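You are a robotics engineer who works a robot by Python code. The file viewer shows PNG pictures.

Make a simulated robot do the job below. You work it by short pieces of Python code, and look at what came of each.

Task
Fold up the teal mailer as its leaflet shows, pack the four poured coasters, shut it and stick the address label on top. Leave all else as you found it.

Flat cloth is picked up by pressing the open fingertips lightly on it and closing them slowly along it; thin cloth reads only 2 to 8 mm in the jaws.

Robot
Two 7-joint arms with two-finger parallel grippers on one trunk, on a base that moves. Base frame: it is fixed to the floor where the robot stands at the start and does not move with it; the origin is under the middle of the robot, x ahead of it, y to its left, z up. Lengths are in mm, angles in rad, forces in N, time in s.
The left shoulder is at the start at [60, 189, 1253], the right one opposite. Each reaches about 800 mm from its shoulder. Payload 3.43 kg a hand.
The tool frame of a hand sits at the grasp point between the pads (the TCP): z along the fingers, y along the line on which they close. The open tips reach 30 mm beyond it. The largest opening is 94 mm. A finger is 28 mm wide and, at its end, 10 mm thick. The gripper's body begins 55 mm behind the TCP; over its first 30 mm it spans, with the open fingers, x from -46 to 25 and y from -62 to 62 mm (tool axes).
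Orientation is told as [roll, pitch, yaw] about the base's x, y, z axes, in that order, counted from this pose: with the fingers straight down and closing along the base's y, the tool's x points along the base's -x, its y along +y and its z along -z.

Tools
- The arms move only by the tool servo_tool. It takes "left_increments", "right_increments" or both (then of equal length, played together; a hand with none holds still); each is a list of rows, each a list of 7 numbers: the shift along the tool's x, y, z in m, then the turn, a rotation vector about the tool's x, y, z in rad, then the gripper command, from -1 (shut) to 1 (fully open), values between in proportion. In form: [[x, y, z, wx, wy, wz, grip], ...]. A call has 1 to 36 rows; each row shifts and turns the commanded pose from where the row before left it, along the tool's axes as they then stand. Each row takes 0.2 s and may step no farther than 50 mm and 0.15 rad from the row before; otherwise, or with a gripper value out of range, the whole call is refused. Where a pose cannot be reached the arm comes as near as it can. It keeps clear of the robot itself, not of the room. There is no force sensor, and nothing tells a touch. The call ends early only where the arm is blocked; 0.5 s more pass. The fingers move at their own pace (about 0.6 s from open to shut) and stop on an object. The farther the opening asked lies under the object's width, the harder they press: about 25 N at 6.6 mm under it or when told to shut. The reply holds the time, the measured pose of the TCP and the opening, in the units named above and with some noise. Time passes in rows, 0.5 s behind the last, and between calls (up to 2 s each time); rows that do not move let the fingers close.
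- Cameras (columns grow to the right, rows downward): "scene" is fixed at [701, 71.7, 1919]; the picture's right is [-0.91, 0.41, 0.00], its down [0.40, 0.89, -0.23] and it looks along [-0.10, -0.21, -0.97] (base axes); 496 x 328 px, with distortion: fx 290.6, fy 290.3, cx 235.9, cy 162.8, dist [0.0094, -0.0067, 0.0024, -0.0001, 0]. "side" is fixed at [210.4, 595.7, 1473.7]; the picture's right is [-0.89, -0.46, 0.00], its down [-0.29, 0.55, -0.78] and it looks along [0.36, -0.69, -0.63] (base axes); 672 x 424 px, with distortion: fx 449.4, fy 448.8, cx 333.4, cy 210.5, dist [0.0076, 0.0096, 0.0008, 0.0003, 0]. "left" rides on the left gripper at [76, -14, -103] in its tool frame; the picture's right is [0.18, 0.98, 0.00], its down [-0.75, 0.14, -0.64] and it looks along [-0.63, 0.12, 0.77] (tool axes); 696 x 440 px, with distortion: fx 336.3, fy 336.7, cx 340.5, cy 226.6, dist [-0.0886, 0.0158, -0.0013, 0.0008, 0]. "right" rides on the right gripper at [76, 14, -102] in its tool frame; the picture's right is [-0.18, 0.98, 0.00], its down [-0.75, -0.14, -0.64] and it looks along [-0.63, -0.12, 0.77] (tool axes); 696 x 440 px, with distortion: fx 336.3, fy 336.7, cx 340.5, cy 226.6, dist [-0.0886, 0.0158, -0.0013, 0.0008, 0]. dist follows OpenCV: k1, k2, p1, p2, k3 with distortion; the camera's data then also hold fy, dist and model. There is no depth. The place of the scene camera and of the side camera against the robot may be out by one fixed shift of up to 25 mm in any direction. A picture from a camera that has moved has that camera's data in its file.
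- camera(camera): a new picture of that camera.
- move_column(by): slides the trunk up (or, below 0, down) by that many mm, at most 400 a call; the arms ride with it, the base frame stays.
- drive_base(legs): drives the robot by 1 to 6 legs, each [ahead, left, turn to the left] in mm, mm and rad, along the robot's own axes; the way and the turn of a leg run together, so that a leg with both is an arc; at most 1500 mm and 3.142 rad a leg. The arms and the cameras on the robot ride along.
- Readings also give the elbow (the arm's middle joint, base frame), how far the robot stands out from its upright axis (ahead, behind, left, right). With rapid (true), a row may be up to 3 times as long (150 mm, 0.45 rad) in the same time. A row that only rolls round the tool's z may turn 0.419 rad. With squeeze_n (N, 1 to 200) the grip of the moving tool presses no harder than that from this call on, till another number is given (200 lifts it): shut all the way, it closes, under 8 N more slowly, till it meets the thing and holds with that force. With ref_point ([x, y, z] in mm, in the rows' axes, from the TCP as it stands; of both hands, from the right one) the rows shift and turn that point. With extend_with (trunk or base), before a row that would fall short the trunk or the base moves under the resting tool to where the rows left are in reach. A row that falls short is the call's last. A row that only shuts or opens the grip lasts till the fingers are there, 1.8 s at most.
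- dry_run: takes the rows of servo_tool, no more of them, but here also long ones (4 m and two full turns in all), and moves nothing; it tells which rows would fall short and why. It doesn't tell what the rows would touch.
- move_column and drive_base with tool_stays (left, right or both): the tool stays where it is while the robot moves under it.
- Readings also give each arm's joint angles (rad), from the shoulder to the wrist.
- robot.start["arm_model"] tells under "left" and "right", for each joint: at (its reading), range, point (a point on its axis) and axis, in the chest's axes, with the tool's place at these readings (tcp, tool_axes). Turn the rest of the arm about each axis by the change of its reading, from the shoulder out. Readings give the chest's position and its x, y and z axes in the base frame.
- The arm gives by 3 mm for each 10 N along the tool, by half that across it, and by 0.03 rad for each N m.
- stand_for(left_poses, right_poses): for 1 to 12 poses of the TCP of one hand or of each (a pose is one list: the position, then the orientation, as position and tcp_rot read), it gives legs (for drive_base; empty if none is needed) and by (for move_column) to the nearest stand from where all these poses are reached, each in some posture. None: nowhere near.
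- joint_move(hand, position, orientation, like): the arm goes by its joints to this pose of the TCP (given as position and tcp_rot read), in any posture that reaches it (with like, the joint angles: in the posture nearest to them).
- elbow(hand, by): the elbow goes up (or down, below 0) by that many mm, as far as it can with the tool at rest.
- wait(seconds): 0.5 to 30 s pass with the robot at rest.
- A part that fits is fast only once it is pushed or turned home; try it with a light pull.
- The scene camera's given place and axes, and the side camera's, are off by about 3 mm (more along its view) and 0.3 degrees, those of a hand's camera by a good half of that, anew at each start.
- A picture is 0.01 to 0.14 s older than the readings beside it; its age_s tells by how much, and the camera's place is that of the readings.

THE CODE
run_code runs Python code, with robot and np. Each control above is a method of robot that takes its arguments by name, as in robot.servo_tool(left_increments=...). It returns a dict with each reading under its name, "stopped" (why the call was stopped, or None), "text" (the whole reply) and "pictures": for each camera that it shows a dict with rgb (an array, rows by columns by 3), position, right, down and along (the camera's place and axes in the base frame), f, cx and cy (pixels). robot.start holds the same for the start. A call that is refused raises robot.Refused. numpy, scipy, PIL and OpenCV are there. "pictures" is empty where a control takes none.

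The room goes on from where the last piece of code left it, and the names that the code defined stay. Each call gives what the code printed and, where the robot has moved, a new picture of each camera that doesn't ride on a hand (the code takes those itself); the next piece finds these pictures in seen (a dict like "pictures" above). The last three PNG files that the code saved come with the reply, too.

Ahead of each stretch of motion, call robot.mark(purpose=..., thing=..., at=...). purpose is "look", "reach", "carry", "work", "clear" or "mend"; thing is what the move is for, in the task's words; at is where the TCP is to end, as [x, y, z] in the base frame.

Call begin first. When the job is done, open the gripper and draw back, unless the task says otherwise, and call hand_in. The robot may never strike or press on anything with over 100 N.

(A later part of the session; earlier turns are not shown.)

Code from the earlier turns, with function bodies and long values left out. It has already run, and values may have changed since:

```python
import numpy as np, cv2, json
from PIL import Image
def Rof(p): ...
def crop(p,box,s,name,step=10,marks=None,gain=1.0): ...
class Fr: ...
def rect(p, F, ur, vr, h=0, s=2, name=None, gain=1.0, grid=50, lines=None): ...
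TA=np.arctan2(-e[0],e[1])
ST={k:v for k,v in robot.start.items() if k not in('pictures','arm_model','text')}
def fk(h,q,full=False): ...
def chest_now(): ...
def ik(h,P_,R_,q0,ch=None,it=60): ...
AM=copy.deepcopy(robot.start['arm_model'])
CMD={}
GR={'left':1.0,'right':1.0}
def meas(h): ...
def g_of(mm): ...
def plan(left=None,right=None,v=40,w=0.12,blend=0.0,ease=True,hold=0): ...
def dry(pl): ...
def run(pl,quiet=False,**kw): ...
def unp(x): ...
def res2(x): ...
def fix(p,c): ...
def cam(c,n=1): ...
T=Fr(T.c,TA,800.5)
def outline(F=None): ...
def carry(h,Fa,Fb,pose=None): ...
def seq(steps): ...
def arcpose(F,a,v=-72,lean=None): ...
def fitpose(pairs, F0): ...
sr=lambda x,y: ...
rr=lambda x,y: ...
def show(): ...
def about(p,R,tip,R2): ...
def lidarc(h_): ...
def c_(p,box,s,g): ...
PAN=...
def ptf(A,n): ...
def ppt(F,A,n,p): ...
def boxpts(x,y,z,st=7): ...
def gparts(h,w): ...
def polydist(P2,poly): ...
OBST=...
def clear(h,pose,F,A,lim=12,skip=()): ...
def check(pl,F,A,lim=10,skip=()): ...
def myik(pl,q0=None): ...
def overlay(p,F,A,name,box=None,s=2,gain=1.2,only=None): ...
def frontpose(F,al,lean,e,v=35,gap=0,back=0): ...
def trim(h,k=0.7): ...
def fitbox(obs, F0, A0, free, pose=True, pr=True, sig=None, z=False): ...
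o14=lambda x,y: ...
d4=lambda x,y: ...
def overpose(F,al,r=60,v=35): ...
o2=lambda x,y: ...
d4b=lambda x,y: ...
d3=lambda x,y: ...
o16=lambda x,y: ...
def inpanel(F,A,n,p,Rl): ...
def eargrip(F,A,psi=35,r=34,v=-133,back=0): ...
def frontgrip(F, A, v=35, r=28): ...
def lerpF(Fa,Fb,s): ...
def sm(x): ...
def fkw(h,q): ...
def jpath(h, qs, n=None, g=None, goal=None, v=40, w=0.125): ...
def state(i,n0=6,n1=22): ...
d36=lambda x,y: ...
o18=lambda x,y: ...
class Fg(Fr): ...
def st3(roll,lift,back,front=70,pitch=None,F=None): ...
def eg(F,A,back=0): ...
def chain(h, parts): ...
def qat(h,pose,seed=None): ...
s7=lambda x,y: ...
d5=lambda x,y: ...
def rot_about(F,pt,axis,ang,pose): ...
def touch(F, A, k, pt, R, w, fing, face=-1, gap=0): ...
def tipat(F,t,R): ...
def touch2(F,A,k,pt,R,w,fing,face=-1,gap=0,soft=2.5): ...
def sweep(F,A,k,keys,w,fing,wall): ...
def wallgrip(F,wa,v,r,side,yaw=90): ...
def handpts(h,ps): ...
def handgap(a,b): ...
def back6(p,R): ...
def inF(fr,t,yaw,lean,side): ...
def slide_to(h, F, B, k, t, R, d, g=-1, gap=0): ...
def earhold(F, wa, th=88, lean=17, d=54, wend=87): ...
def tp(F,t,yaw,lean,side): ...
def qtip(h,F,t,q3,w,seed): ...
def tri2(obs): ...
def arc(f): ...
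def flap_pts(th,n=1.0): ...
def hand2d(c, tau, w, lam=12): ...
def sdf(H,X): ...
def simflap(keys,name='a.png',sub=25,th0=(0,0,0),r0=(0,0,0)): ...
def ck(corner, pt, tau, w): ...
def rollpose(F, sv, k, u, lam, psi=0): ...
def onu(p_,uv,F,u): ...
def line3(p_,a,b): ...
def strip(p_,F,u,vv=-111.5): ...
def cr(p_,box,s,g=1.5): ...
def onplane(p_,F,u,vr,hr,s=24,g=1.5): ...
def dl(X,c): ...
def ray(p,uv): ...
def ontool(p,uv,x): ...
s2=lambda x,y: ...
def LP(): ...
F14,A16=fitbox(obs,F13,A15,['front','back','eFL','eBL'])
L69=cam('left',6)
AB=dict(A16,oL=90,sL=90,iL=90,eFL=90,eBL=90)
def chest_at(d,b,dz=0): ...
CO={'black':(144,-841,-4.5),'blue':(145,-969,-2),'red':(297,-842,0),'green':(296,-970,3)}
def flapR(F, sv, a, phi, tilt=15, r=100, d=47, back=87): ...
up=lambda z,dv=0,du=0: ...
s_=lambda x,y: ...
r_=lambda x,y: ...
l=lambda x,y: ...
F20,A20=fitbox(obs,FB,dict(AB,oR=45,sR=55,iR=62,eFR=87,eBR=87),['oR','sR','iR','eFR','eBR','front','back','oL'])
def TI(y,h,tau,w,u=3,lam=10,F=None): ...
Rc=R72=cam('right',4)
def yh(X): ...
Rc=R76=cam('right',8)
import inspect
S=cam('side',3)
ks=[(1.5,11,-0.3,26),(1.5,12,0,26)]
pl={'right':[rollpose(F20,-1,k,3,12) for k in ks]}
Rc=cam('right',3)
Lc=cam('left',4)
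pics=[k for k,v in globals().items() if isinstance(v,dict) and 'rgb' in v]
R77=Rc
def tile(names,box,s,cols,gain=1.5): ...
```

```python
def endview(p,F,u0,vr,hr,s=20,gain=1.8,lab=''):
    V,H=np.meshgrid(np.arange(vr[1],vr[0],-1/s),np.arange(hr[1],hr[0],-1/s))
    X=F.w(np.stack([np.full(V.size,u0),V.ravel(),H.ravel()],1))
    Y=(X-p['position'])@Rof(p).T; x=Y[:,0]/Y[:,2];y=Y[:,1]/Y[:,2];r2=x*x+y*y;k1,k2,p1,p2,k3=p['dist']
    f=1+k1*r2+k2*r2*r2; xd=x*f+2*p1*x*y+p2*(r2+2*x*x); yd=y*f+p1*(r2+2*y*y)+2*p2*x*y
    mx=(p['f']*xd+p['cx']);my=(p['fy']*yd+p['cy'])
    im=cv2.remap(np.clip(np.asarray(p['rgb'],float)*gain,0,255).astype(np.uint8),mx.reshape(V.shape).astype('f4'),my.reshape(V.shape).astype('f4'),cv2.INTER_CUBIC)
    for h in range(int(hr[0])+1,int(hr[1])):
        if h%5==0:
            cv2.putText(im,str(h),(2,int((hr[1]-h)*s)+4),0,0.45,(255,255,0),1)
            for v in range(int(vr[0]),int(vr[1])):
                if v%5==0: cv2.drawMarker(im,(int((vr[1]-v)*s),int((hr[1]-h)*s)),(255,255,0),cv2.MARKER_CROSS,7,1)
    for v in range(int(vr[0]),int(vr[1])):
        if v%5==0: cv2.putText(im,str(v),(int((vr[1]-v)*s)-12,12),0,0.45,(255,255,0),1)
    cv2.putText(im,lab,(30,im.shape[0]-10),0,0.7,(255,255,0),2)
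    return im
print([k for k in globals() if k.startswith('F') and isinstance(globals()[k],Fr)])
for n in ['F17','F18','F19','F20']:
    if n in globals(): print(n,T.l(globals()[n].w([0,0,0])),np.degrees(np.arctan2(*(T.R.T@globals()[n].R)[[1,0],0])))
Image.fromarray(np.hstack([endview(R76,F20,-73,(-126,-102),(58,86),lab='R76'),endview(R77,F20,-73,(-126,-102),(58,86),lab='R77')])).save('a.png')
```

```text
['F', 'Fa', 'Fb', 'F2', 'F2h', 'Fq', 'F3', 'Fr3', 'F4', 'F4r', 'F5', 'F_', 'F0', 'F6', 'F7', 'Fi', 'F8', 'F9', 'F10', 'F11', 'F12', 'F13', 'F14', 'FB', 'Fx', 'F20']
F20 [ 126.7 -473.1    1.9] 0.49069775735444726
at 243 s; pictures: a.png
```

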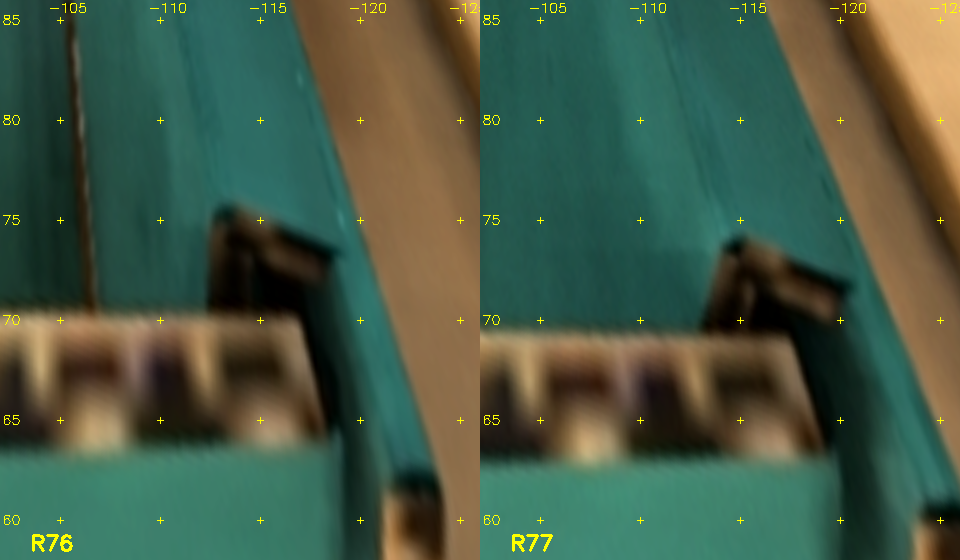

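```python
for n in ['F12','F13','F14','FB','Fx']:
    Fq_=globals()[n];print(n,T.l(Fq_.w([0,0,0])),np.degrees(np.arctan2(*(T.R.T@Fq_.R)[[1,0],0])),Fq_.l(L69['position']))
Image.fromarray(np.hstack([endview(globals()[n],F14,-73,(100,128),(58,86),s=16,lab=n) for n in ['L67','L68','L69','L70']])).save('a.png')
```

```text
F12 [  45.5 -330.     1.9] -3.0069722268187804 [-105.3   92.3  128.6]
F13 [  39.1 -330.     1.9] 0.1930277731812189 [-93.6  98.  128.6]
F14 [  40.2 -332.8    1.9] -0.2647020719598659 [-95.5 100.  128.6]
FB [ 130.  -478.     1.9] 1.5621695732218906e-17 [-184.9  245.7  128.6]
Fx [ 110.  -480.     1.9] 1.5621695732218906e-17 [-164.9  247.7  128.6]
at 243 s; pictures: a.png
```

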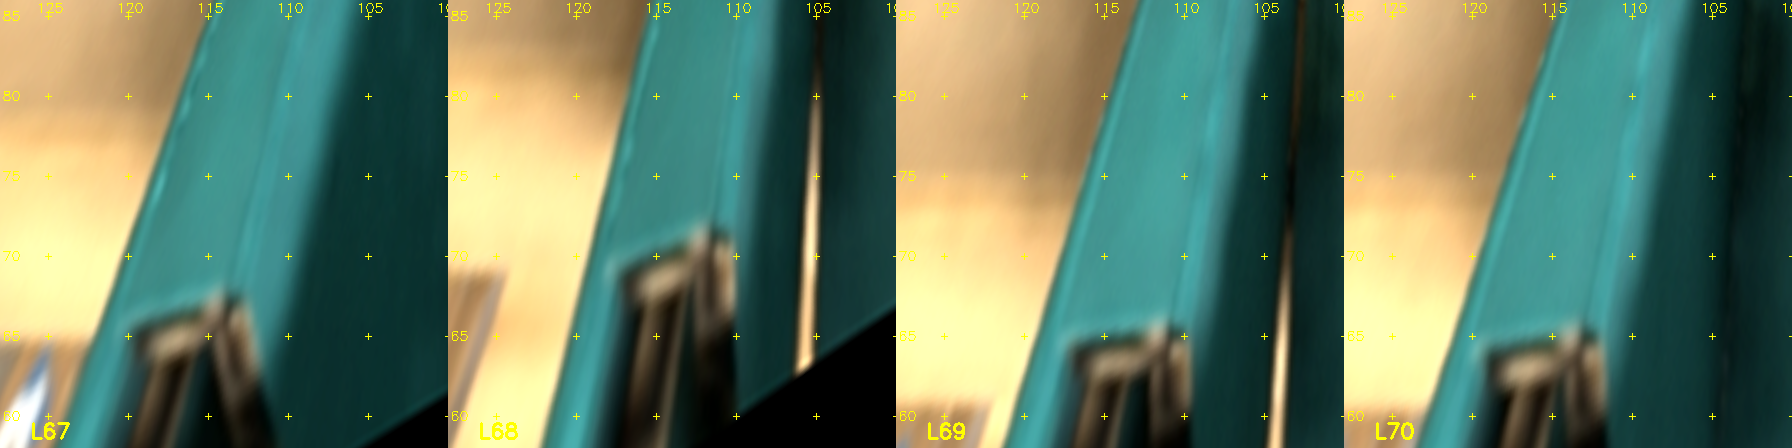

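```python
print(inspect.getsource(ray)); 
def toolray(p,h,u,v):
    P,R=meas(h);o=R.T@(p['position']-P);dd=R.T@ray(p,u,v);return o,dd
def isect(a,b):
    A_=np.zeros((3,3));b_=np.zeros(3)
    for o,dd in(a,b):
        dd=dd/np.linalg.norm(dd);M=np.eye(3)-np.outer(dd,dd);A_+=M;b_+=M@o
    return np.linalg.solve(A_,b_)
for (lu,lv),(ru,rv),nm in [((253,503),(258,602),'lowL'),((1100,605),(1072,504),'lowR'),((146,661),(186,747),'upL'),((1178,760),(1163,657),'upR'),((286,573),(281,652),'screw1'),((480,598),(427,640),'screw2'),((920,647),(843,594),'screw3'),((1075,660),(1030,570),'screw4')]:
    print(nm,np.round(isect(toolray(Lc,'left',lu/2-.25,lv/2-.25),toolray(R77,'right',ru/2-.25,rv/2-.25)),1))
S=cam('side',4)
crop(S,(340,130,470,250),9,'a.png',gain=1.3)
```

```text
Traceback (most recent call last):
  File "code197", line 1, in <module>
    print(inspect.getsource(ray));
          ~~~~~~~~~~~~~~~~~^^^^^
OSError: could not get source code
at 243 s; pictures: none, as the robot has not moved
```

```python
print(ray, ray(Lc,300,200))
def toolray(p,h,u,v):
    P,R=meas(h);o=R.T@(p['position']-P);dd=R.T@ray(p,u,v);return o,dd
def isect(a,b):
    A_=np.zeros((3,3));b_=np.zeros(3)
    for o,dd in(a,b):
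        dd=dd/np.linalg.norm(dd);M=np.eye(3)-np.outer(dd,dd);A_+=M;b_+=M@o
    return np.linalg.solve(A_,b_)
for (lu,lv),(ru,rv),nm in [((253,503),(258,602),'lowL'),((1100,605),(1072,504),'lowR'),((146,661),(186,747),'upL'),((1178,760),(1163,657),'upR'),((286,573),(281,652),'screw1'),((480,598),(427,640),'screw2'),((920,647),(843,594),'screw3'),((1075,660),(1030,570),'screw4')]:
    print(nm,np.round(isect(toolray(Lc,'left',lu/2-.25,lv/2-.25),toolray(R77,'right',ru/2-.25,rv/2-.25)),1))
S=cam('side',4)
crop(S,(340,130,470,250),9,'a.png',gain=1.3)
```

```text
<function ray at 0x7f452f4b2fc0> (array([443.6,  13.8, 986.3]), array([-0.2, -0.6, -0.8]))
Traceback (most recent call last):
  File "code198", line 10, in <module>
    print(nm,np.round(isect(toolray(Lc,'left',lu/2-.25,lv/2-.25),toolray(R77,'right',ru/2-.25,rv/2-.25)),1))
                            ~~~~~~~^^^^^^^^^^^^^^^^^^^^^^^^^^^^^
  File "code198", line 3, in toolray
    P,R=meas(h);o=R.T@(p['position']-P);dd=R.T@ray(p,u,v);return o,dd
                                           ~~~^~~~~~~~~~~
ValueError: matmul: Input operand 1 has a mismatch in its core dimension 0, with gufunc signature (n?,k),(k,m?)->(n?,m?) (size 2 is different from 3)
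at 243 s; pictures: none, as the robot has not moved
```

```python
def toolray(p,h,u,v):
    P,R=meas(h);o,dd=ray(p,u,v);return R.T@(o-P),R.T@dd
for (lu,lv),(ru,rv),nm in [((253,503),(258,602),'lowL'),((1100,605),(1072,504),'lowR'),((146,661),(186,747),'upL'),((1178,760),(1163,657),'upR'),((286,573),(281,652),'screw1'),((480,598),(427,640),'screw2'),((920,647),(843,594),'screw3'),((1075,660),(1030,570),'screw4')]:
    print(nm,np.round(isect(toolray(Lc,'left',lu/2-.25,lv/2-.25),toolray(R77,'right',ru/2-.25,rv/2-.25)),1))
S=cam('side',4)
crop(S,(340,130,470,250),9,'a.png',gain=1.3)
```

```text
lowL [ 16.7 -52.8 -48.4]
lowR [ 17.8  52.1 -49.8]
upL [ 13.2 -55.6 -67.5]
upR [ 17.2  52.2 -70.2]
screw1 [ 15.5 -45.9 -56.4]
screw2 [ 15.7 -25.1 -56.7]
screw3 [ 17.2  24.3 -58. ]
screw4 [ 17.9  44.  -58.6]
at 243 s; pictures: a.png
```

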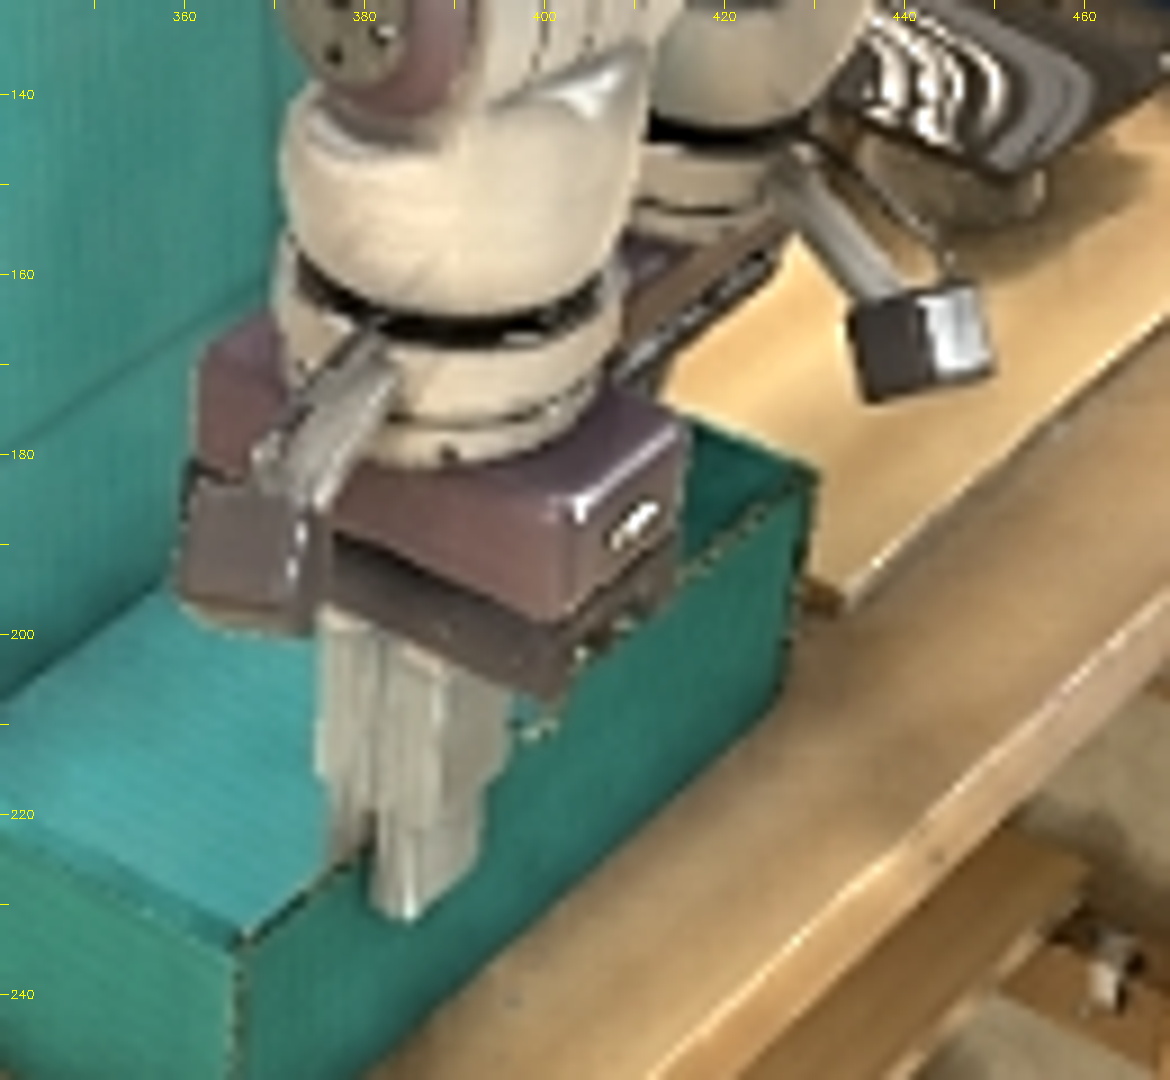

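```python
seq=[((1.0,14,-1,26),8,18.7),((0,16,-2.4,26),14,25.4),((-1,17,-3.5,26),20,32),((-1,17,-3.5,0),20,32),((-1.1,11,-3.5,0),20,32),((-1.3,4,-3.5,0),20,32),((-1.3,-1,-3.5,0),20,32)]
pl={'right':[rollpose(F20,-1,k,u_,lam_) for k,u_,lam_ in seq]}
check(pl,F20,A20,6)
print(myik(pl))
dry(pl)
for ps in pl['right']:
    print(np.round(F20.l(ps[0]+ps[1]@np.array([17,0,-49])),1),np.round(F20.l(ps[0]+ps[1]@np.array([24,0,-55])),1), handgap(meas('left')+(GR['left'],),ps))
```

```text
right 0 {'f+/iR': -0.9, 'f-/eBR': 4.2, 'f-/oR': -0.8, 'f-/iR': -0.5}
right 1 {'f+/iR': -0.8, 'f-/eBR': 4.1, 'f-/oR': -0.8, 'f-/iR': -0.8, 'body/iR': 2.8}
right 2 {'f+/iR': -0.7, 'f-/eBR': 4.4, 'f-/oR': -0.8, 'f-/iR': -0.9, 'body/iR': 0.3}
right 3 {'f+/eFR': -0.6, 'f+/eBR': 2.3, 'f+/iR': -0.7, 'f-/eFR': -0.6, 'f-/eBR': -0.9, 'f-/oR': 3.6, 'f-/iR': -0.9, 'body/iR': 0.3}
right 4 {'f+/eFR': -0.8, 'f+/eBR': 2.2, 'f+/iR': -0.9, 'f-/eFR': -0.8, 'f-/eBR': -0.9, 'f-/oR': -0.5, 'f-/iR': -0.8, 'body/eFR': 4.8, 'body/iR': -0.6}
right 5 {'f+/floor': 3.4, 'f+/eFR': -0.9, 'f+/eBR': 2.0, 'f+/oR': 1.7, 'f+/iR': -0.8, 'f+/table': 5.3, 'f-/floor': 4.2, 'f-/eFR': -0.9, 'f-/eBR': -0.7, 'f-/oR': -0.6, 'f-/iR': -0.8, 'f-/table': 5.9, 'body/eFR': -0.4, 'body/iR': -0.8}
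right 6 {'f+/floor': -0.5, 'f+/eFR': -0.9, 'f+/eBR': 1.9, 'f+/oR': -0.2, 'f+/iR': -0.7, 'f+/table': 0.3, 'f-/floor': 0.4, 'f-/eFR': -0.9, 'f-/eBR': -0.7, 'f-/oR': -0.9, 'f-/iR': -0.7, 'f-/table': 0.9, 'body/eFR': -0.4, 'body/iR': -0.8}
right min [-0.83, 1.2, 0.16, 1.87, 0.6, -0.71, 0.12] max [-0.73, 1.29, 0.2, 1.92, 0.72, -0.42, 0.14] end [-0.83, 1.29, 0.2, 1.87, 0.72, -0.71, 0.14] maxstep 0.14 bad []
None
7 rows; dry: every row is in reach
[ -33.3 -114.7   87.4] [ -41.8 -114.7   90.8] 57.4
[ -35.  -114.1   85.6] [ -43.9 -114.    88. ] 55.3
[ -36.  -114.    81.9] [ -45.1 -113.9   83.2] 53.9
[ -36.  -114.    81.9] [ -45.1 -113.9   83.2] 53.9
[ -36.  -114.1   75.9] [ -45.1 -114.    77.2] 54.2
[ -36.  -114.3   68.9] [ -45.1 -114.2   70.2] 55.5
[ -36.  -114.3   63.9] [ -45.1 -114.2   65.2] 55.8
at 243 s; pictures: scene, side
```

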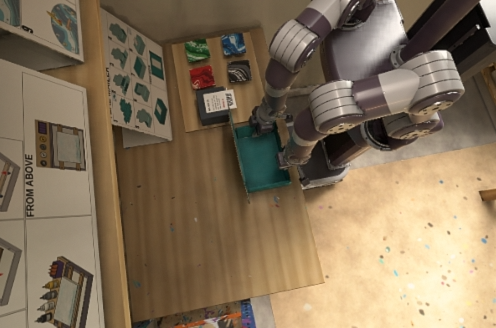

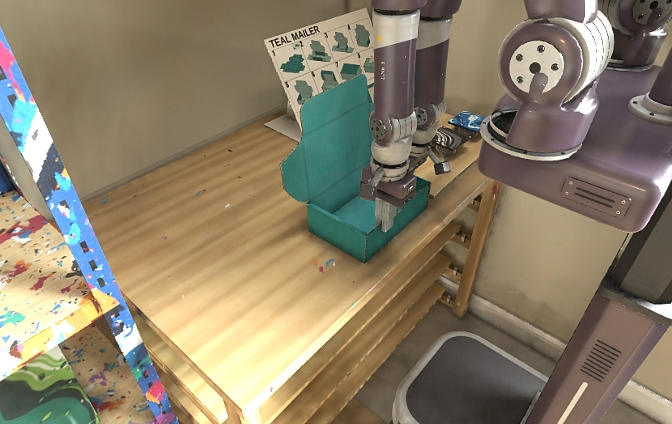

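```python
robot.mark(purpose='mend',thing='right side wall of the mailer (press inner wall out and its top down)',at=pl['right'][-1][0].tolist())
r=run(pl,squeeze_n=14)
R78=cam('right',3)
Image.fromarray(np.clip(np.asarray(R78['rgb'],float)*1.4,0,255).astype(np.uint8)).resize((1392,880),Image.BICUBIC).save('a.png')
Image.fromarray(np.hstack([endview(R78,F20,-73,(-126,-102),(58,86),lab='R78')])).save('b.png')
print(F20.l(meas('right')[0]),F20.l(R78['position']))
```

```text
left err [-0.8  0.3  1.4] [-0.4 -1.7  0.6] open 2.4 q [-0.02, 0.33, 1.32, 1.55, -0.18, -0.06, -1.36]
right err [ 1.7 -1.1  7. ] [23.5  4.9  5.4] open 14.7 q [-0.81, 1.26, 0.22, 1.87, 0.67, -0.7, 0.15]
[   6.3 -117.    38.4] [-115.6  -98.9   86.3]
at 245 s; pictures: scene, side, a.png, b.png
```

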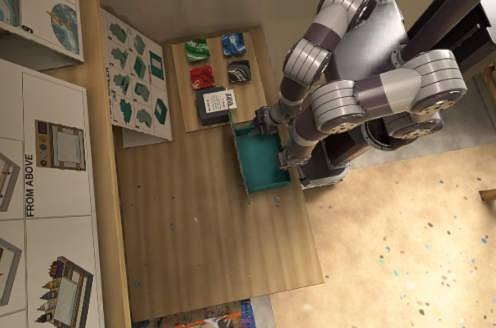

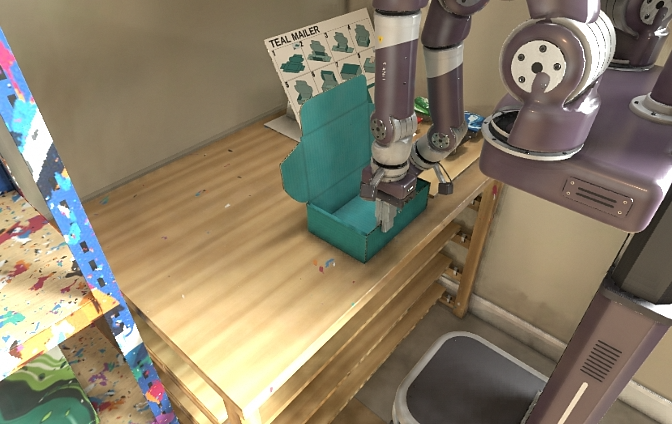

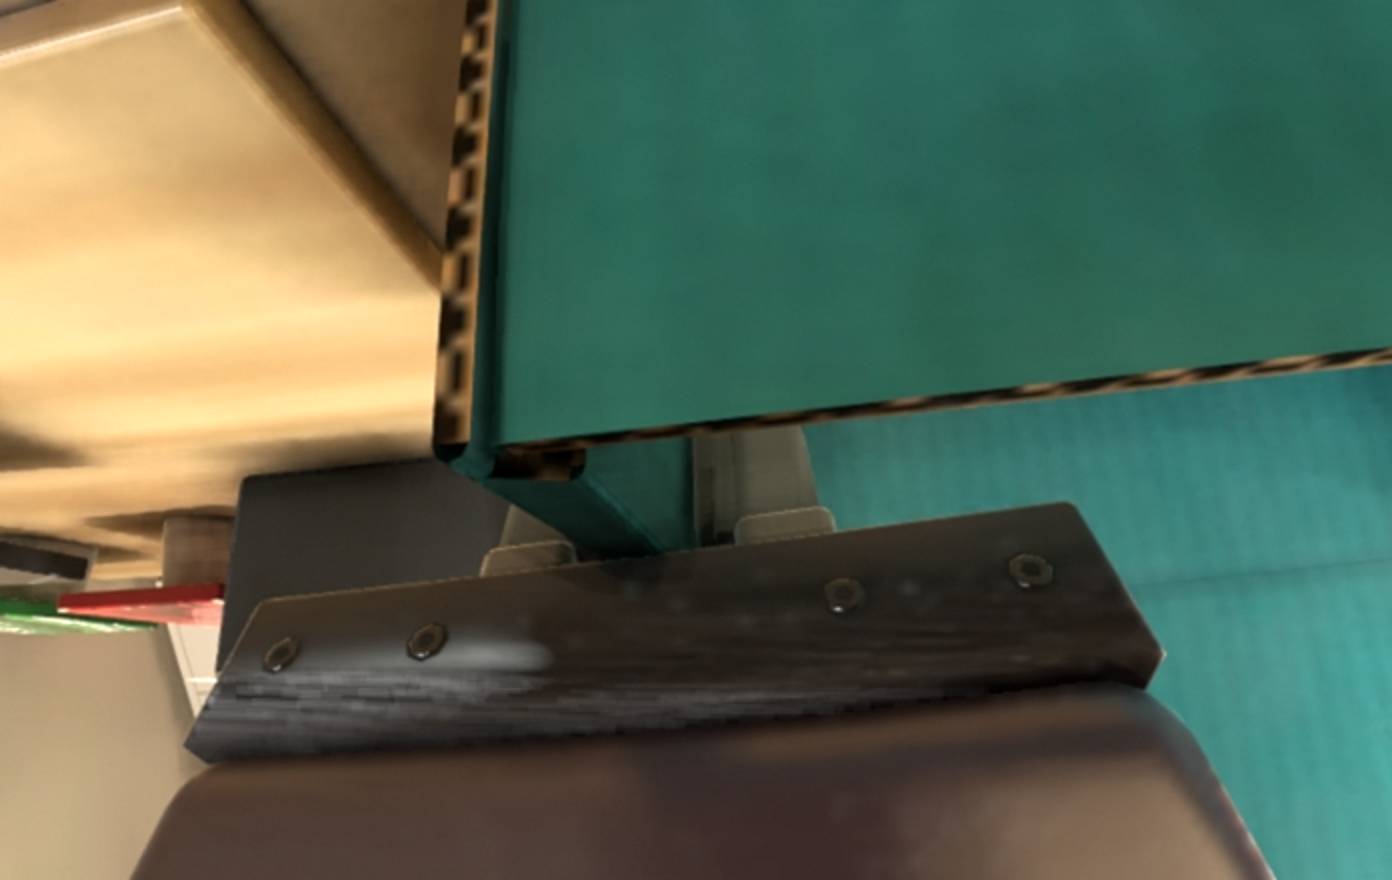

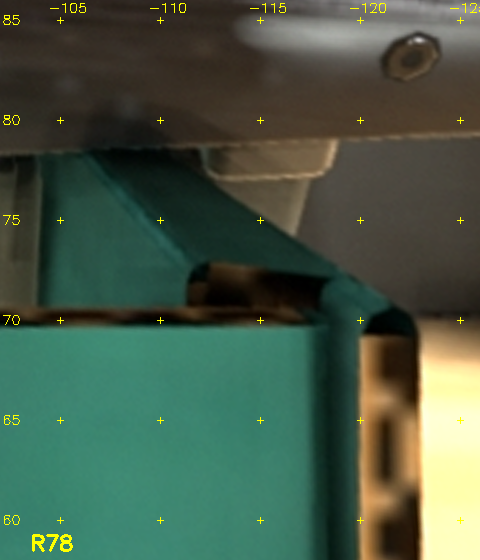

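```python
seq=[((-1.3,-1,-3.5,29),20,32),((-0.5,12,-2,29),20,32),((0.5,26,-0.5,29),17,26),((1,40,0,29),13,19),((1,48,0,29),10,14)]
pl={'right':[rollpose(F20,-1,k,u_,lam_) for k,u_,lam_ in seq]}
robot.mark(purpose='clear',thing='right side wall of the mailer',at=pl['right'][-1][0].tolist())
r=run(pl,squeeze_n=200)
R79=cam('right',3)
Image.fromarray(np.clip(np.asarray(R79['rgb'],float)*1.4,0,255).astype(np.uint8)).resize((1392,880),Image.BICUBIC).save('a.png')
rect(R79,F20,(-70,30),(-150,-90),0,8,'b.png',grid=10,gain=1.6)
print(F20.l(meas('right')[0]),F20.l(R79['position']))
```

```text
left err [ 0.  -1.   2.4] [-1.7  1.7 -1.4] open 2.4 q [-0.02, 0.33, 1.32, 1.56, -0.18, -0.06, -1.36]
right err [-0.3 -1.2 -0.2] [ 6.5 -6.3  1.8] open 28.8 q [-0.68, 1.08, 0.15, 1.96, 0.56, -0.29, 0.1]
[   2.8 -117.2   79.8] [ -97.1 -101.4  159.9]
at 247 s; pictures: scene, side, a.png, b.png
```

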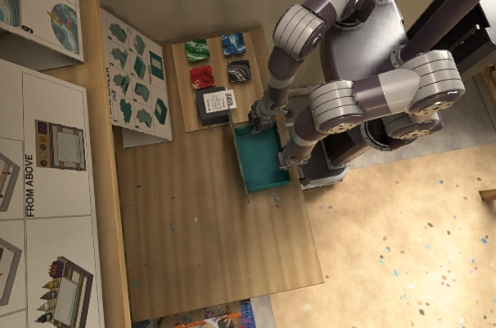

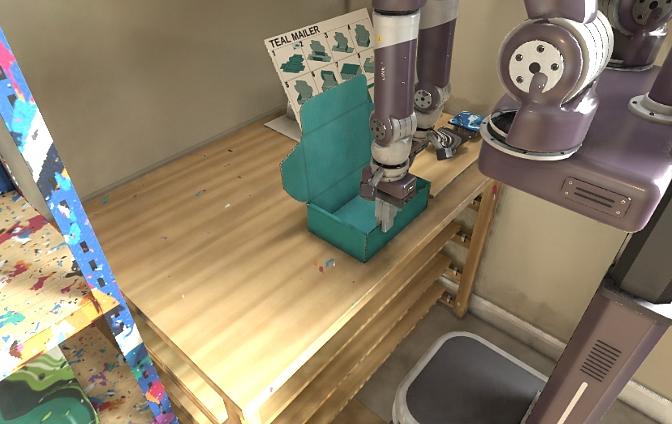

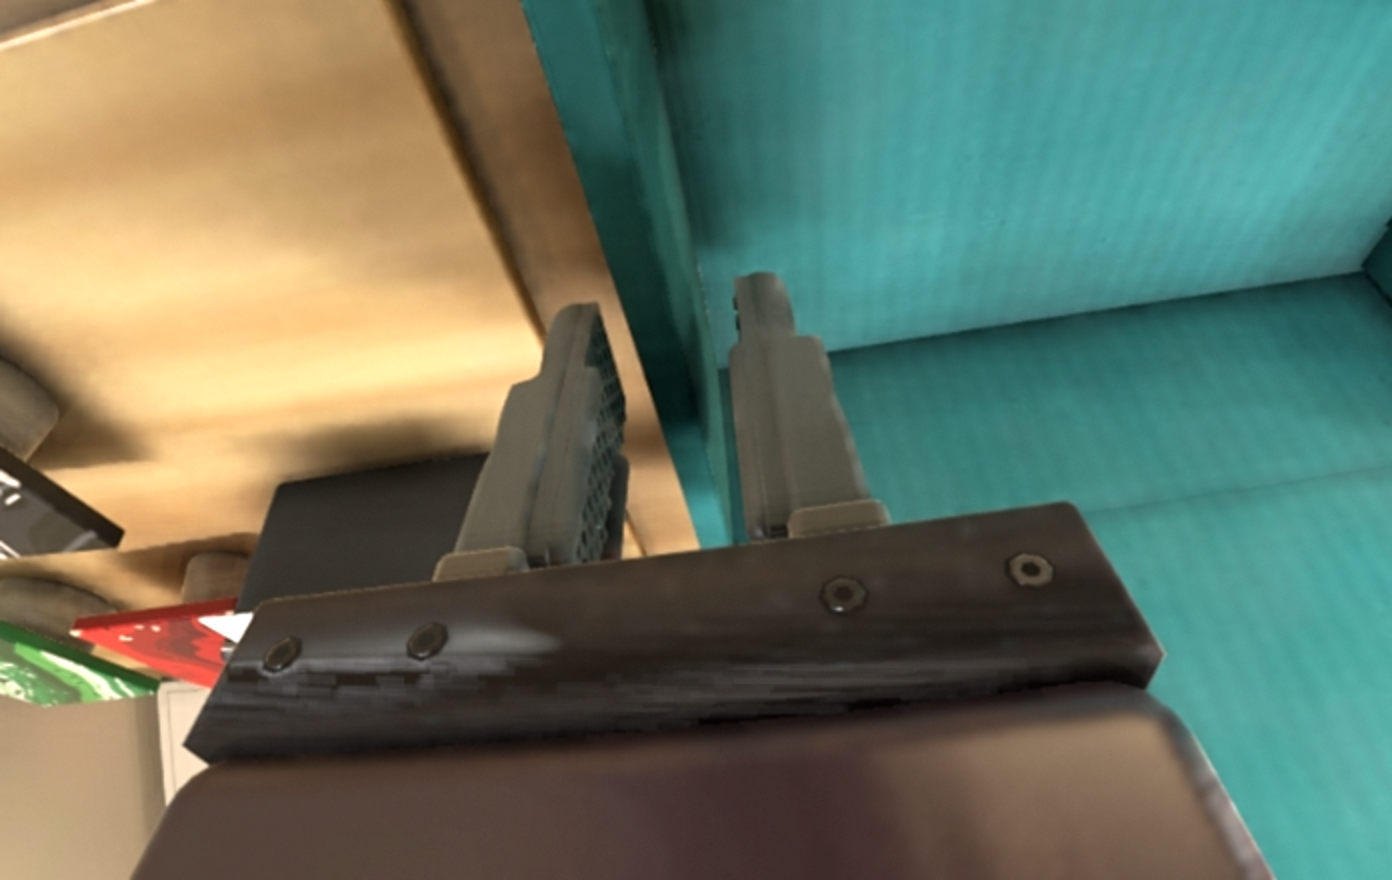

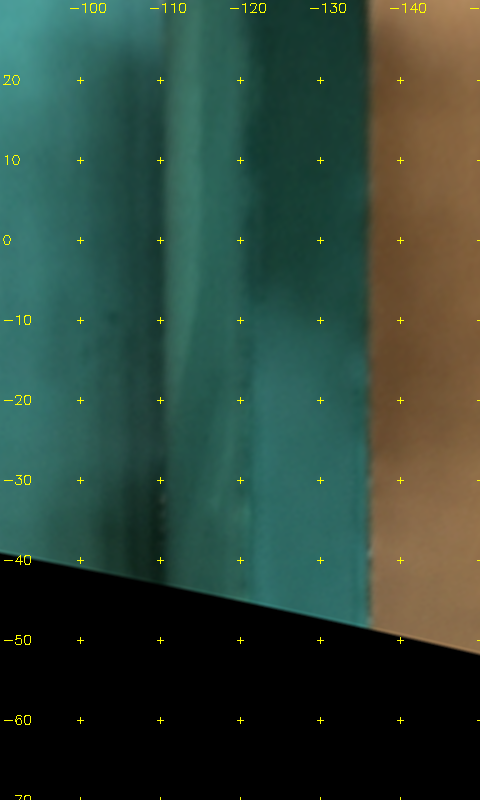

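```python
print(CO);print(OBST)
Image.fromarray(np.clip(np.asarray(R72['rgb'],float)*1.1,0,255).astype(np.uint8)).resize((1392,880),Image.BICUBIC).save('a.png')
Cc=cam('scene',4);crop(Cc,(160,15,320,205),6,'b.png',gain=1.3)
```

```text
{'black': (144, -841, -4.5), 'blue': (145, -969, -2), 'red': (297, -842, 0), 'green': (296, -970, 3)}
{'table': ((0, 800), (-1059, 0), (-25, 0)), 'board': ((60, 460), (-1041, -642), (0, 9)), 'disp': ((222, 330), (-772, -648), (0, 86)), 'label': ((187, 304), (-752, -672), (82, 86)), 'post': ((280, 330), (10, 60), (-800, 900)), 'leaflet': ((440, 600), (-1050, -615), (0, 300)), 'wall': ((-900, 900), (-1300, -1070), (-800, 1500))}
at 247 s; pictures: a.png, b.png
```

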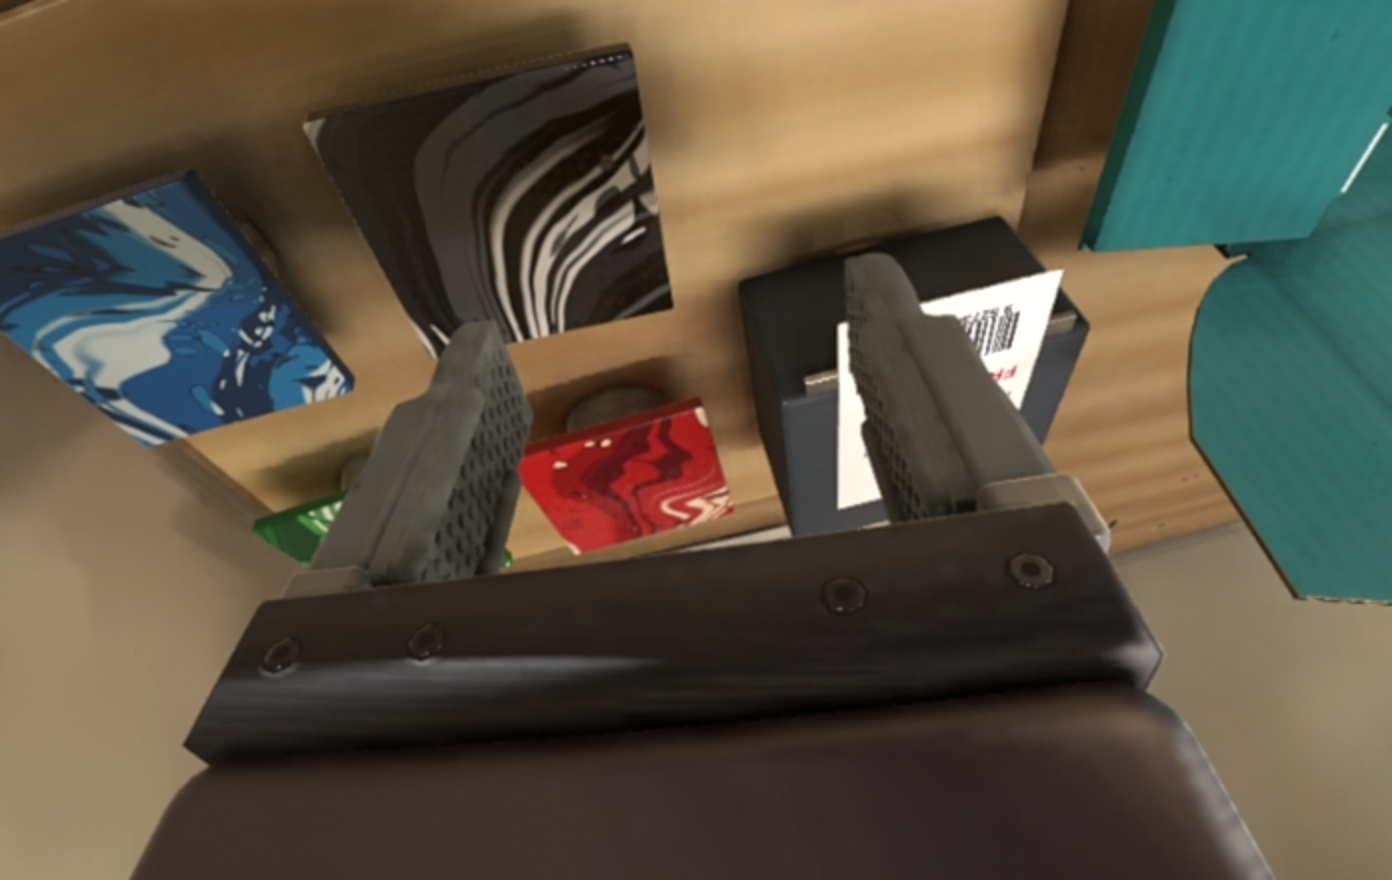

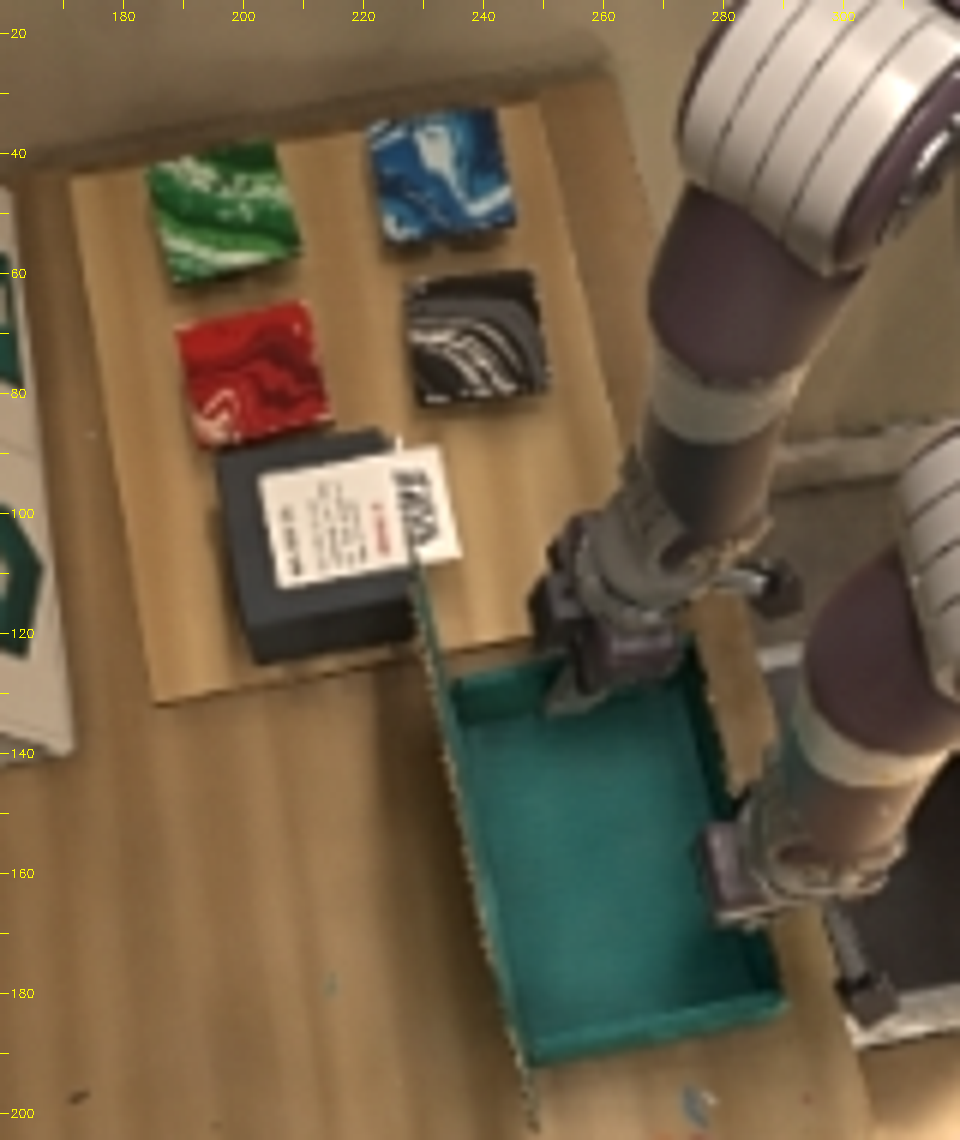

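```python
def elb(h,q):
    c,Rc_=chest_now();p,R,pt,ax=fk(h,q,True);return [T.l(c+Rc_@x) for x in pt]
print(np.round(elb('right',np.array(ST['right_joint angles']))),T.l(ST['right_elbow']) if 'right_elbow' in ST else [k for k in ST])
print(AM['right']['range'])
def cpose(k,z,lean=0): 
    d_,b_,y_=CO[k];return tp(T,[d_,b_,z],y_,lean,0)
q_now=np.array(ST['right_joint angles'])
seedP=np.array([-0.3,0.9,0.0,1.5,0.0,0.3,0.3])
for lean in (0,):
  for nm,ps in [(k+str(z),cpose(k,z,lean)) for k in CO for z in (45,115)]+[('box%d'%z,tp(F20,[8,0,z],0,lean,0)) for z in (0,100)]:
    for sd in (q_now,seedP):
        q,e,a=ik('right',ps[0],ps[1],sd,it=300);print(lean,nm,q.round(2),round(e,1),'elbow',np.round(elb('right',q)[3]))
```

```text
[[-173. -794.  355.]
 [-173. -795.  455.]
 [ -63. -709.  530.]
 [  63. -609.  551.]
 [  87. -589.  463.]
 [  80. -593.  279.]
 [  97. -592.  211.]] [  62.6 -599.5  551. ]
[[-2.25147, 2.25147], [-0.31416, 2.70526], [-0.45379, 1.65806], [0.03491, 2.56563], [-2.86234, 2.86234], [-2.00713, 0.95993], [-3.00197, 3.00197]]
0 black45 [ 0.1  1.1  0.2  1.9  0.2 -0.1 -0.2] 0.0 elbow [ 123. -840.  551.]
0 black45 [ 0.1  0.9  0.4  1.8  0.4 -0.  -0.5] 0.0 elbow [ 115. -839.  551.]
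0 black115 [ 0.1  0.8  0.2  2.1 -0.1  0.1  0.1] 0.0 elbow [  94. -836.  617.]
0 black115 [ 0.1  0.8  0.2  2.1 -0.1  0.1  0.1] 0.0 elbow [  94. -836.  617.]
0 blue45 [ 0.5  1.1  0.1  1.9 -0.1  0.1 -0.4] 0.0 elbow [  93. -943.  546.]
0 blue45 [ 0.5  1.1  0.   1.9 -0.1  0.1 -0.4] 0.0 elbow [  94. -943.  546.]
0 blue115 [ 0.5  1.  -0.2  2.1 -0.   0.2 -0.4] 0.0 elbow [  73. -932.  610.]
0 blue115 [ 0.5  0.9  0.2  1.9 -0.   0.2 -0.4] 0.0 elbow [  68. -929.  608.]
0 red45 [ 0.1  1.5 -0.3  1.5 -0.   0.5 -0.1] 0.0 elbow [ 142. -828.  504.]
0 red45 [ 0.1  1.3  0.1  1.3 -0.   0.5 -0.1] 0.0 elbow [ 140. -828.  502.]
0 red115 [ 0.1  1.3 -0.4  1.6 -0.   0.6 -0.1] 0.0 elbow [ 127. -827.  562.]
0 red115 [ 0.1  1.1  0.   1.4 -0.   0.6 -0.1] 0.0 elbow [ 126. -826.  561.]
0 green45 [ 0.4  1.4 -0.1  1.2 -0.   0.6 -0.4] 0.0 elbow [ 126. -908.  484.]
0 green45 [ 0.4  1.4  0.   1.2 -0.   0.6 -0.4] 0.0 elbow [ 125. -907.  482.]
0 green115 [ 0.3  1.2 -0.1  1.4 -0.   0.7 -0.4] 0.0 elbow [ 116. -904.  543.]
0 green115 [ 0.3  1.2 -0.   1.3 -0.   0.7 -0.4] 0.0 elbow [ 115. -904.  542.]
0 box0 [-0.8  1.4 -0.1  1.6  2.8 -0.2 -2. ] 14.2 elbow [  41. -559.  486.]
0 box0 [-0.8  1.4  0.1  1.3 -0.   0.4  0.8] 0.0 elbow [  47. -567.  477.]
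0 box100 [-0.8  1.1 -0.1  1.8  2.8 -0.3 -2. ] 15.5 elbow [  26. -572.  573.]
0 box100 [-0.8  1.1  0.1  1.6 -0.   0.5  0.8] 0.0 elbow [  34. -581.  566.]
at 247 s; pictures: none, as the robot has not moved
```

```python
c0,Rc0=chest_now();Rc0=T.R.copy();b0=T.l(np.r_[ST['robot x, y, heading'][:2],0])[:2];print(b0,T.l(c0),np.degrees(ST['robot x, y, heading'][2]-TA))
rng=np.random.default_rng(0)
def sols(h,ps,ch=None,n=30):
    lo,hi=np.array(AM[h]['range']).T;out=[]
    for i in range(n):
        q0=np.array([0,1.0,0.3,1.5,rng.uniform(-2.8,2.8),rng.uniform(-1.5,.8),rng.uniform(-2.8,2.8)])
        q,e,a=ik(h,ps[0],ps[1],q0,ch,150)
        if e<1 and a<.01 and not any(np.abs(q[4:]-o[4:]).max()<.5 for o in out): out.append(q)
    return out
for stand in [(-330,-475,0),(-330,-475,100),(-280,-475,100)]:
  ch=chest_at(*stand);print(stand)
  for a_,ph in [(0,94),(30,85),(60,72),(93,55),(93,40)]:
    print('  ',a_,ph,[q.round(2).tolist() for q in sols('left',flapR(F20,1,a_,ph,18),ch,12)])
```

```text
[-230.6 -594. ] [-232.  -606.2  457.7] -0.26318614738840895
(-330, -475, 0)
   0 94 [[0.1, 1.24, -0.32, 1.5, 0.41, 0.86, -1.95], [0.1, 0.73, 1.02, 0.4, -2.8, -1.12, 1.32]]
   30 85 [[0.09, 0.98, -0.21, 2.03, -1.93, -0.31, 0.84], [0.09, 0.26, 1.24, 1.01, -2.5, -0.5, 1.45], [0.09, 0.73, 0.29, 1.75, 1.1, 0.33, -2.19]]
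   60 72 [[-0.03, 0.04, 1.42, 1.39, -0.42, -0.33, -0.07], [-0.03, 0.24, 1.13, 1.61, 2.83, 0.45, 2.96]]
   93 55 [[-0.37, 0.66, 0.96, 1.81, 0.34, -1.2, 0.16]]
   93 40 [[-0.46, 1.18, 0.7, 1.83, 0.45, -1.69, 0.3]]
(-330, -475, 100)
   0 94 [[0.1, 1.5, -0.32, 1.36, 0.45, 0.76, -2.01], [0.1, 1.4, -0.14, 1.27, -2.69, -0.76, 1.13]]
   30 85 [[0.09, 0.93, 0.48, 1.48, 1.48, 0.29, -2.58], [0.09, 0.78, 0.78, 1.25, -1.9, -0.31, 0.8], [0.09, 0.57, 1.34, 0.71, 0.78, 0.42, -1.85], [0.09, 0.52, 1.56, 0.42, -2.51, -0.5, 1.46]]
   60 72 [[-0.03, 0.43, 1.53, 1.02, 2.83, 0.45, 2.96], [-0.03, 1.14, 0.23, 2.0, -0.18, -0.83, -0.35]]
   93 55 [[-0.37, 1.23, 0.65, 1.7, 0.33, -1.33, 0.21]]
   93 40 [[-0.46, 1.39, 0.94, 1.23, 0.45, -1.55, 0.23]]
(-280, -475, 100)
   0 94 [[0.12, 1.36, -0.25, 1.63, -2.57, -0.59, 0.97], [0.12, 1.13, 0.22, 1.36, 0.55, 0.61, -2.15]]
   30 85 [[0.1, 1.02, 0.21, 1.88, -1.02, -0.35, -0.13], [0.1, 1.19, -0.12, 2.06, 2.18, 0.36, 2.95], [0.1, 0.42, 1.4, 0.95, -2.04, -0.33, 0.94], [0.1, 0.47, 1.28, 1.07, 1.24, 0.31, -2.35]]
   60 72 [[-0.04, 0.7, 1.02, 1.64, -0.17, -0.82, -0.34]]
   93 55 [[-0.49, 1.22, 0.76, 1.73, 0.41, -1.44, 0.31]]
   93 40 [[-0.64, 1.59, 0.65, 1.54, 0.61, -1.7, 0.42]]
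at 247 s; pictures: none, as the robot has not moved
```

```python
AB=dict(AB);AB.update(front=90,back=88)
CB={k:None for k in CO}
def obst_coasters(keys):
    for k in CO:
        OBST.pop(k,None)
        if k in keys: d_,b_,y_=CO[k];OBST[k]=((d_-47,d_+47),(b_-47,b_+47),(9,53))
obst_coasters(CO)
pL=CMD['left'];tipL=F20.l(pL[0]+pL[1][:,2]*29.5);print(tipL)
parkL=tp(F20,[-85,215,135],-90,14,-10)
wl=[(pL[0],pL[1],g_of(22)),(*tp(F20,[tipL[0],tipL[1]+4,92],-90,4,-2),g_of(24),25),(*tp(F20,[-80,110,125],-90,9,-6),g_of(30)),(*parkL,g_of(36))]
PL=plan(left=wl,blend=0.7)['left']
up=rollpose(F20,-1,(1,92,0,29),8,10)
hov=cpose('black',84,-5)
q1=qat('right',up);q2=qat('right',hov,np.array([0.1,0.9,0.2,1.9,0,0.25,0]));print(q1.round(2),q2.round(2))
qm=qtip('right',T,np.array([132,-700,122]),0.17,(q1[4:]+q2[4:])/2,q1);print(qm.round(2))
PR=jpath('right',[q_now,q1,qm,q2],g=1.0,goal=hov,v=38)
print(len(PL),len(PR))
for ps in PR: print(np.round(F20.l(ps[0]+ps[1][:,2]*29.5)),round((ps[2]+1)*47))
n=max(len(PL),len(PR));pl={'left':PL+[PL[-1]]*(n-len(PL)),'right':PR+[PR[-1]]*(n-len(PR))}
check(pl,F20,AB,9);myik(pl);dry(pl)
```

```text
[-75.7  52.   53.2]
[-0.7  1.  -0.1  2.1  0.9 -0.1 -0.3] [ 0.1  0.9  0.2  1.9 -0.1  0.2  0.1]
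[-0.3  0.8  0.2  2.1  0.4  0.  -0.1]
rows needed 8.6
8 10
[  12. -117.   64.] 29
[   9. -115.   94.] 29
[  11. -141.  112.] 29
[  12. -176.  120.] 34
[   7. -212.  122.] 52
[  -1. -248.  118.] 73
[   1. -284.  112.] 90
[   8. -318.  104.] 94
[  13. -352.   91.] 94
[  14. -368.   82.] 94
left 0 {'f+/front': 7.3, 'f-/front': 4.2}
right 0 {'f+/sR': 7.2, 'f+/iR': 6.1}
left min [-0.02, 0.18, 0.62, 1.56, -1.28, -0.32, -1.36] max [0.91, 0.51, 1.32, 2.08, -0.18, -0.06, -1.17] end [0.91, 0.51, 0.62, 2.08, -1.28, -0.32, -1.17] maxstep 0.23 bad []
right min [-0.68, 0.87, -0.22, 2.0, -0.16, -0.24, -0.4] max [0.13, 1.15, 0.08, 2.32, 1.05, 0.14, 0.1] end [0.13, 1.15, -0.22, 2.16, -0.16, 0.14, 0.1] maxstep 0.3 bad []
10 rows; dry: every row is in reach
at 247 s; pictures: scene, side
```

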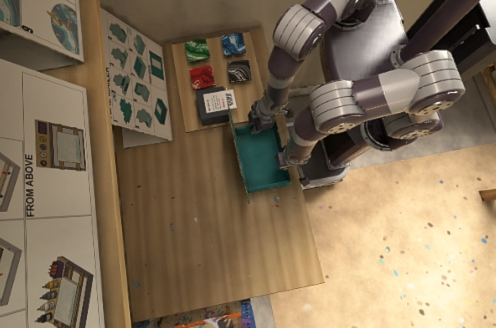

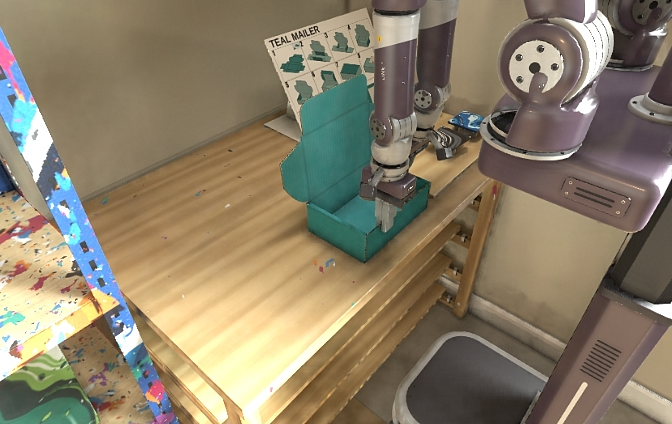

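```python
PL2=[(pL[0],pL[1],g_of(20))]+PL[1:];PR2=[(*CMD['right'],GR['right'])]+PR
n=max(len(PL2),len(PR2));pl={'left':PL2+[PL2[-1]]*(n-len(PL2)),'right':PR2+[PR2[-1]]*(n-len(PR2))}
robot.mark(purpose='reach',thing='black poured coaster',at=hov[0].tolist())
r=run(pl)
R80=cam('right',4)
Image.fromarray(np.clip(np.asarray(R80['rgb'],float)*1.2,0,255).astype(np.uint8)).resize((1392,880),Image.BICUBIC).save('a.png')
```

```text
left err [-0.9 -2.6 -0.6] [-3.1  2.1 -0.6] open 35.7 q [0.91, 0.5, 0.65, 2.07, -1.28, -0.32, -1.18]
right err [ 0.3 -2.4 -0.3] [-1.7 -4.7 -0.7] open 93.9 q [0.14, 0.96, 0.14, 1.96, -0.14, 0.15, 0.08]
at 251 s; pictures: scene, side, a.png
```

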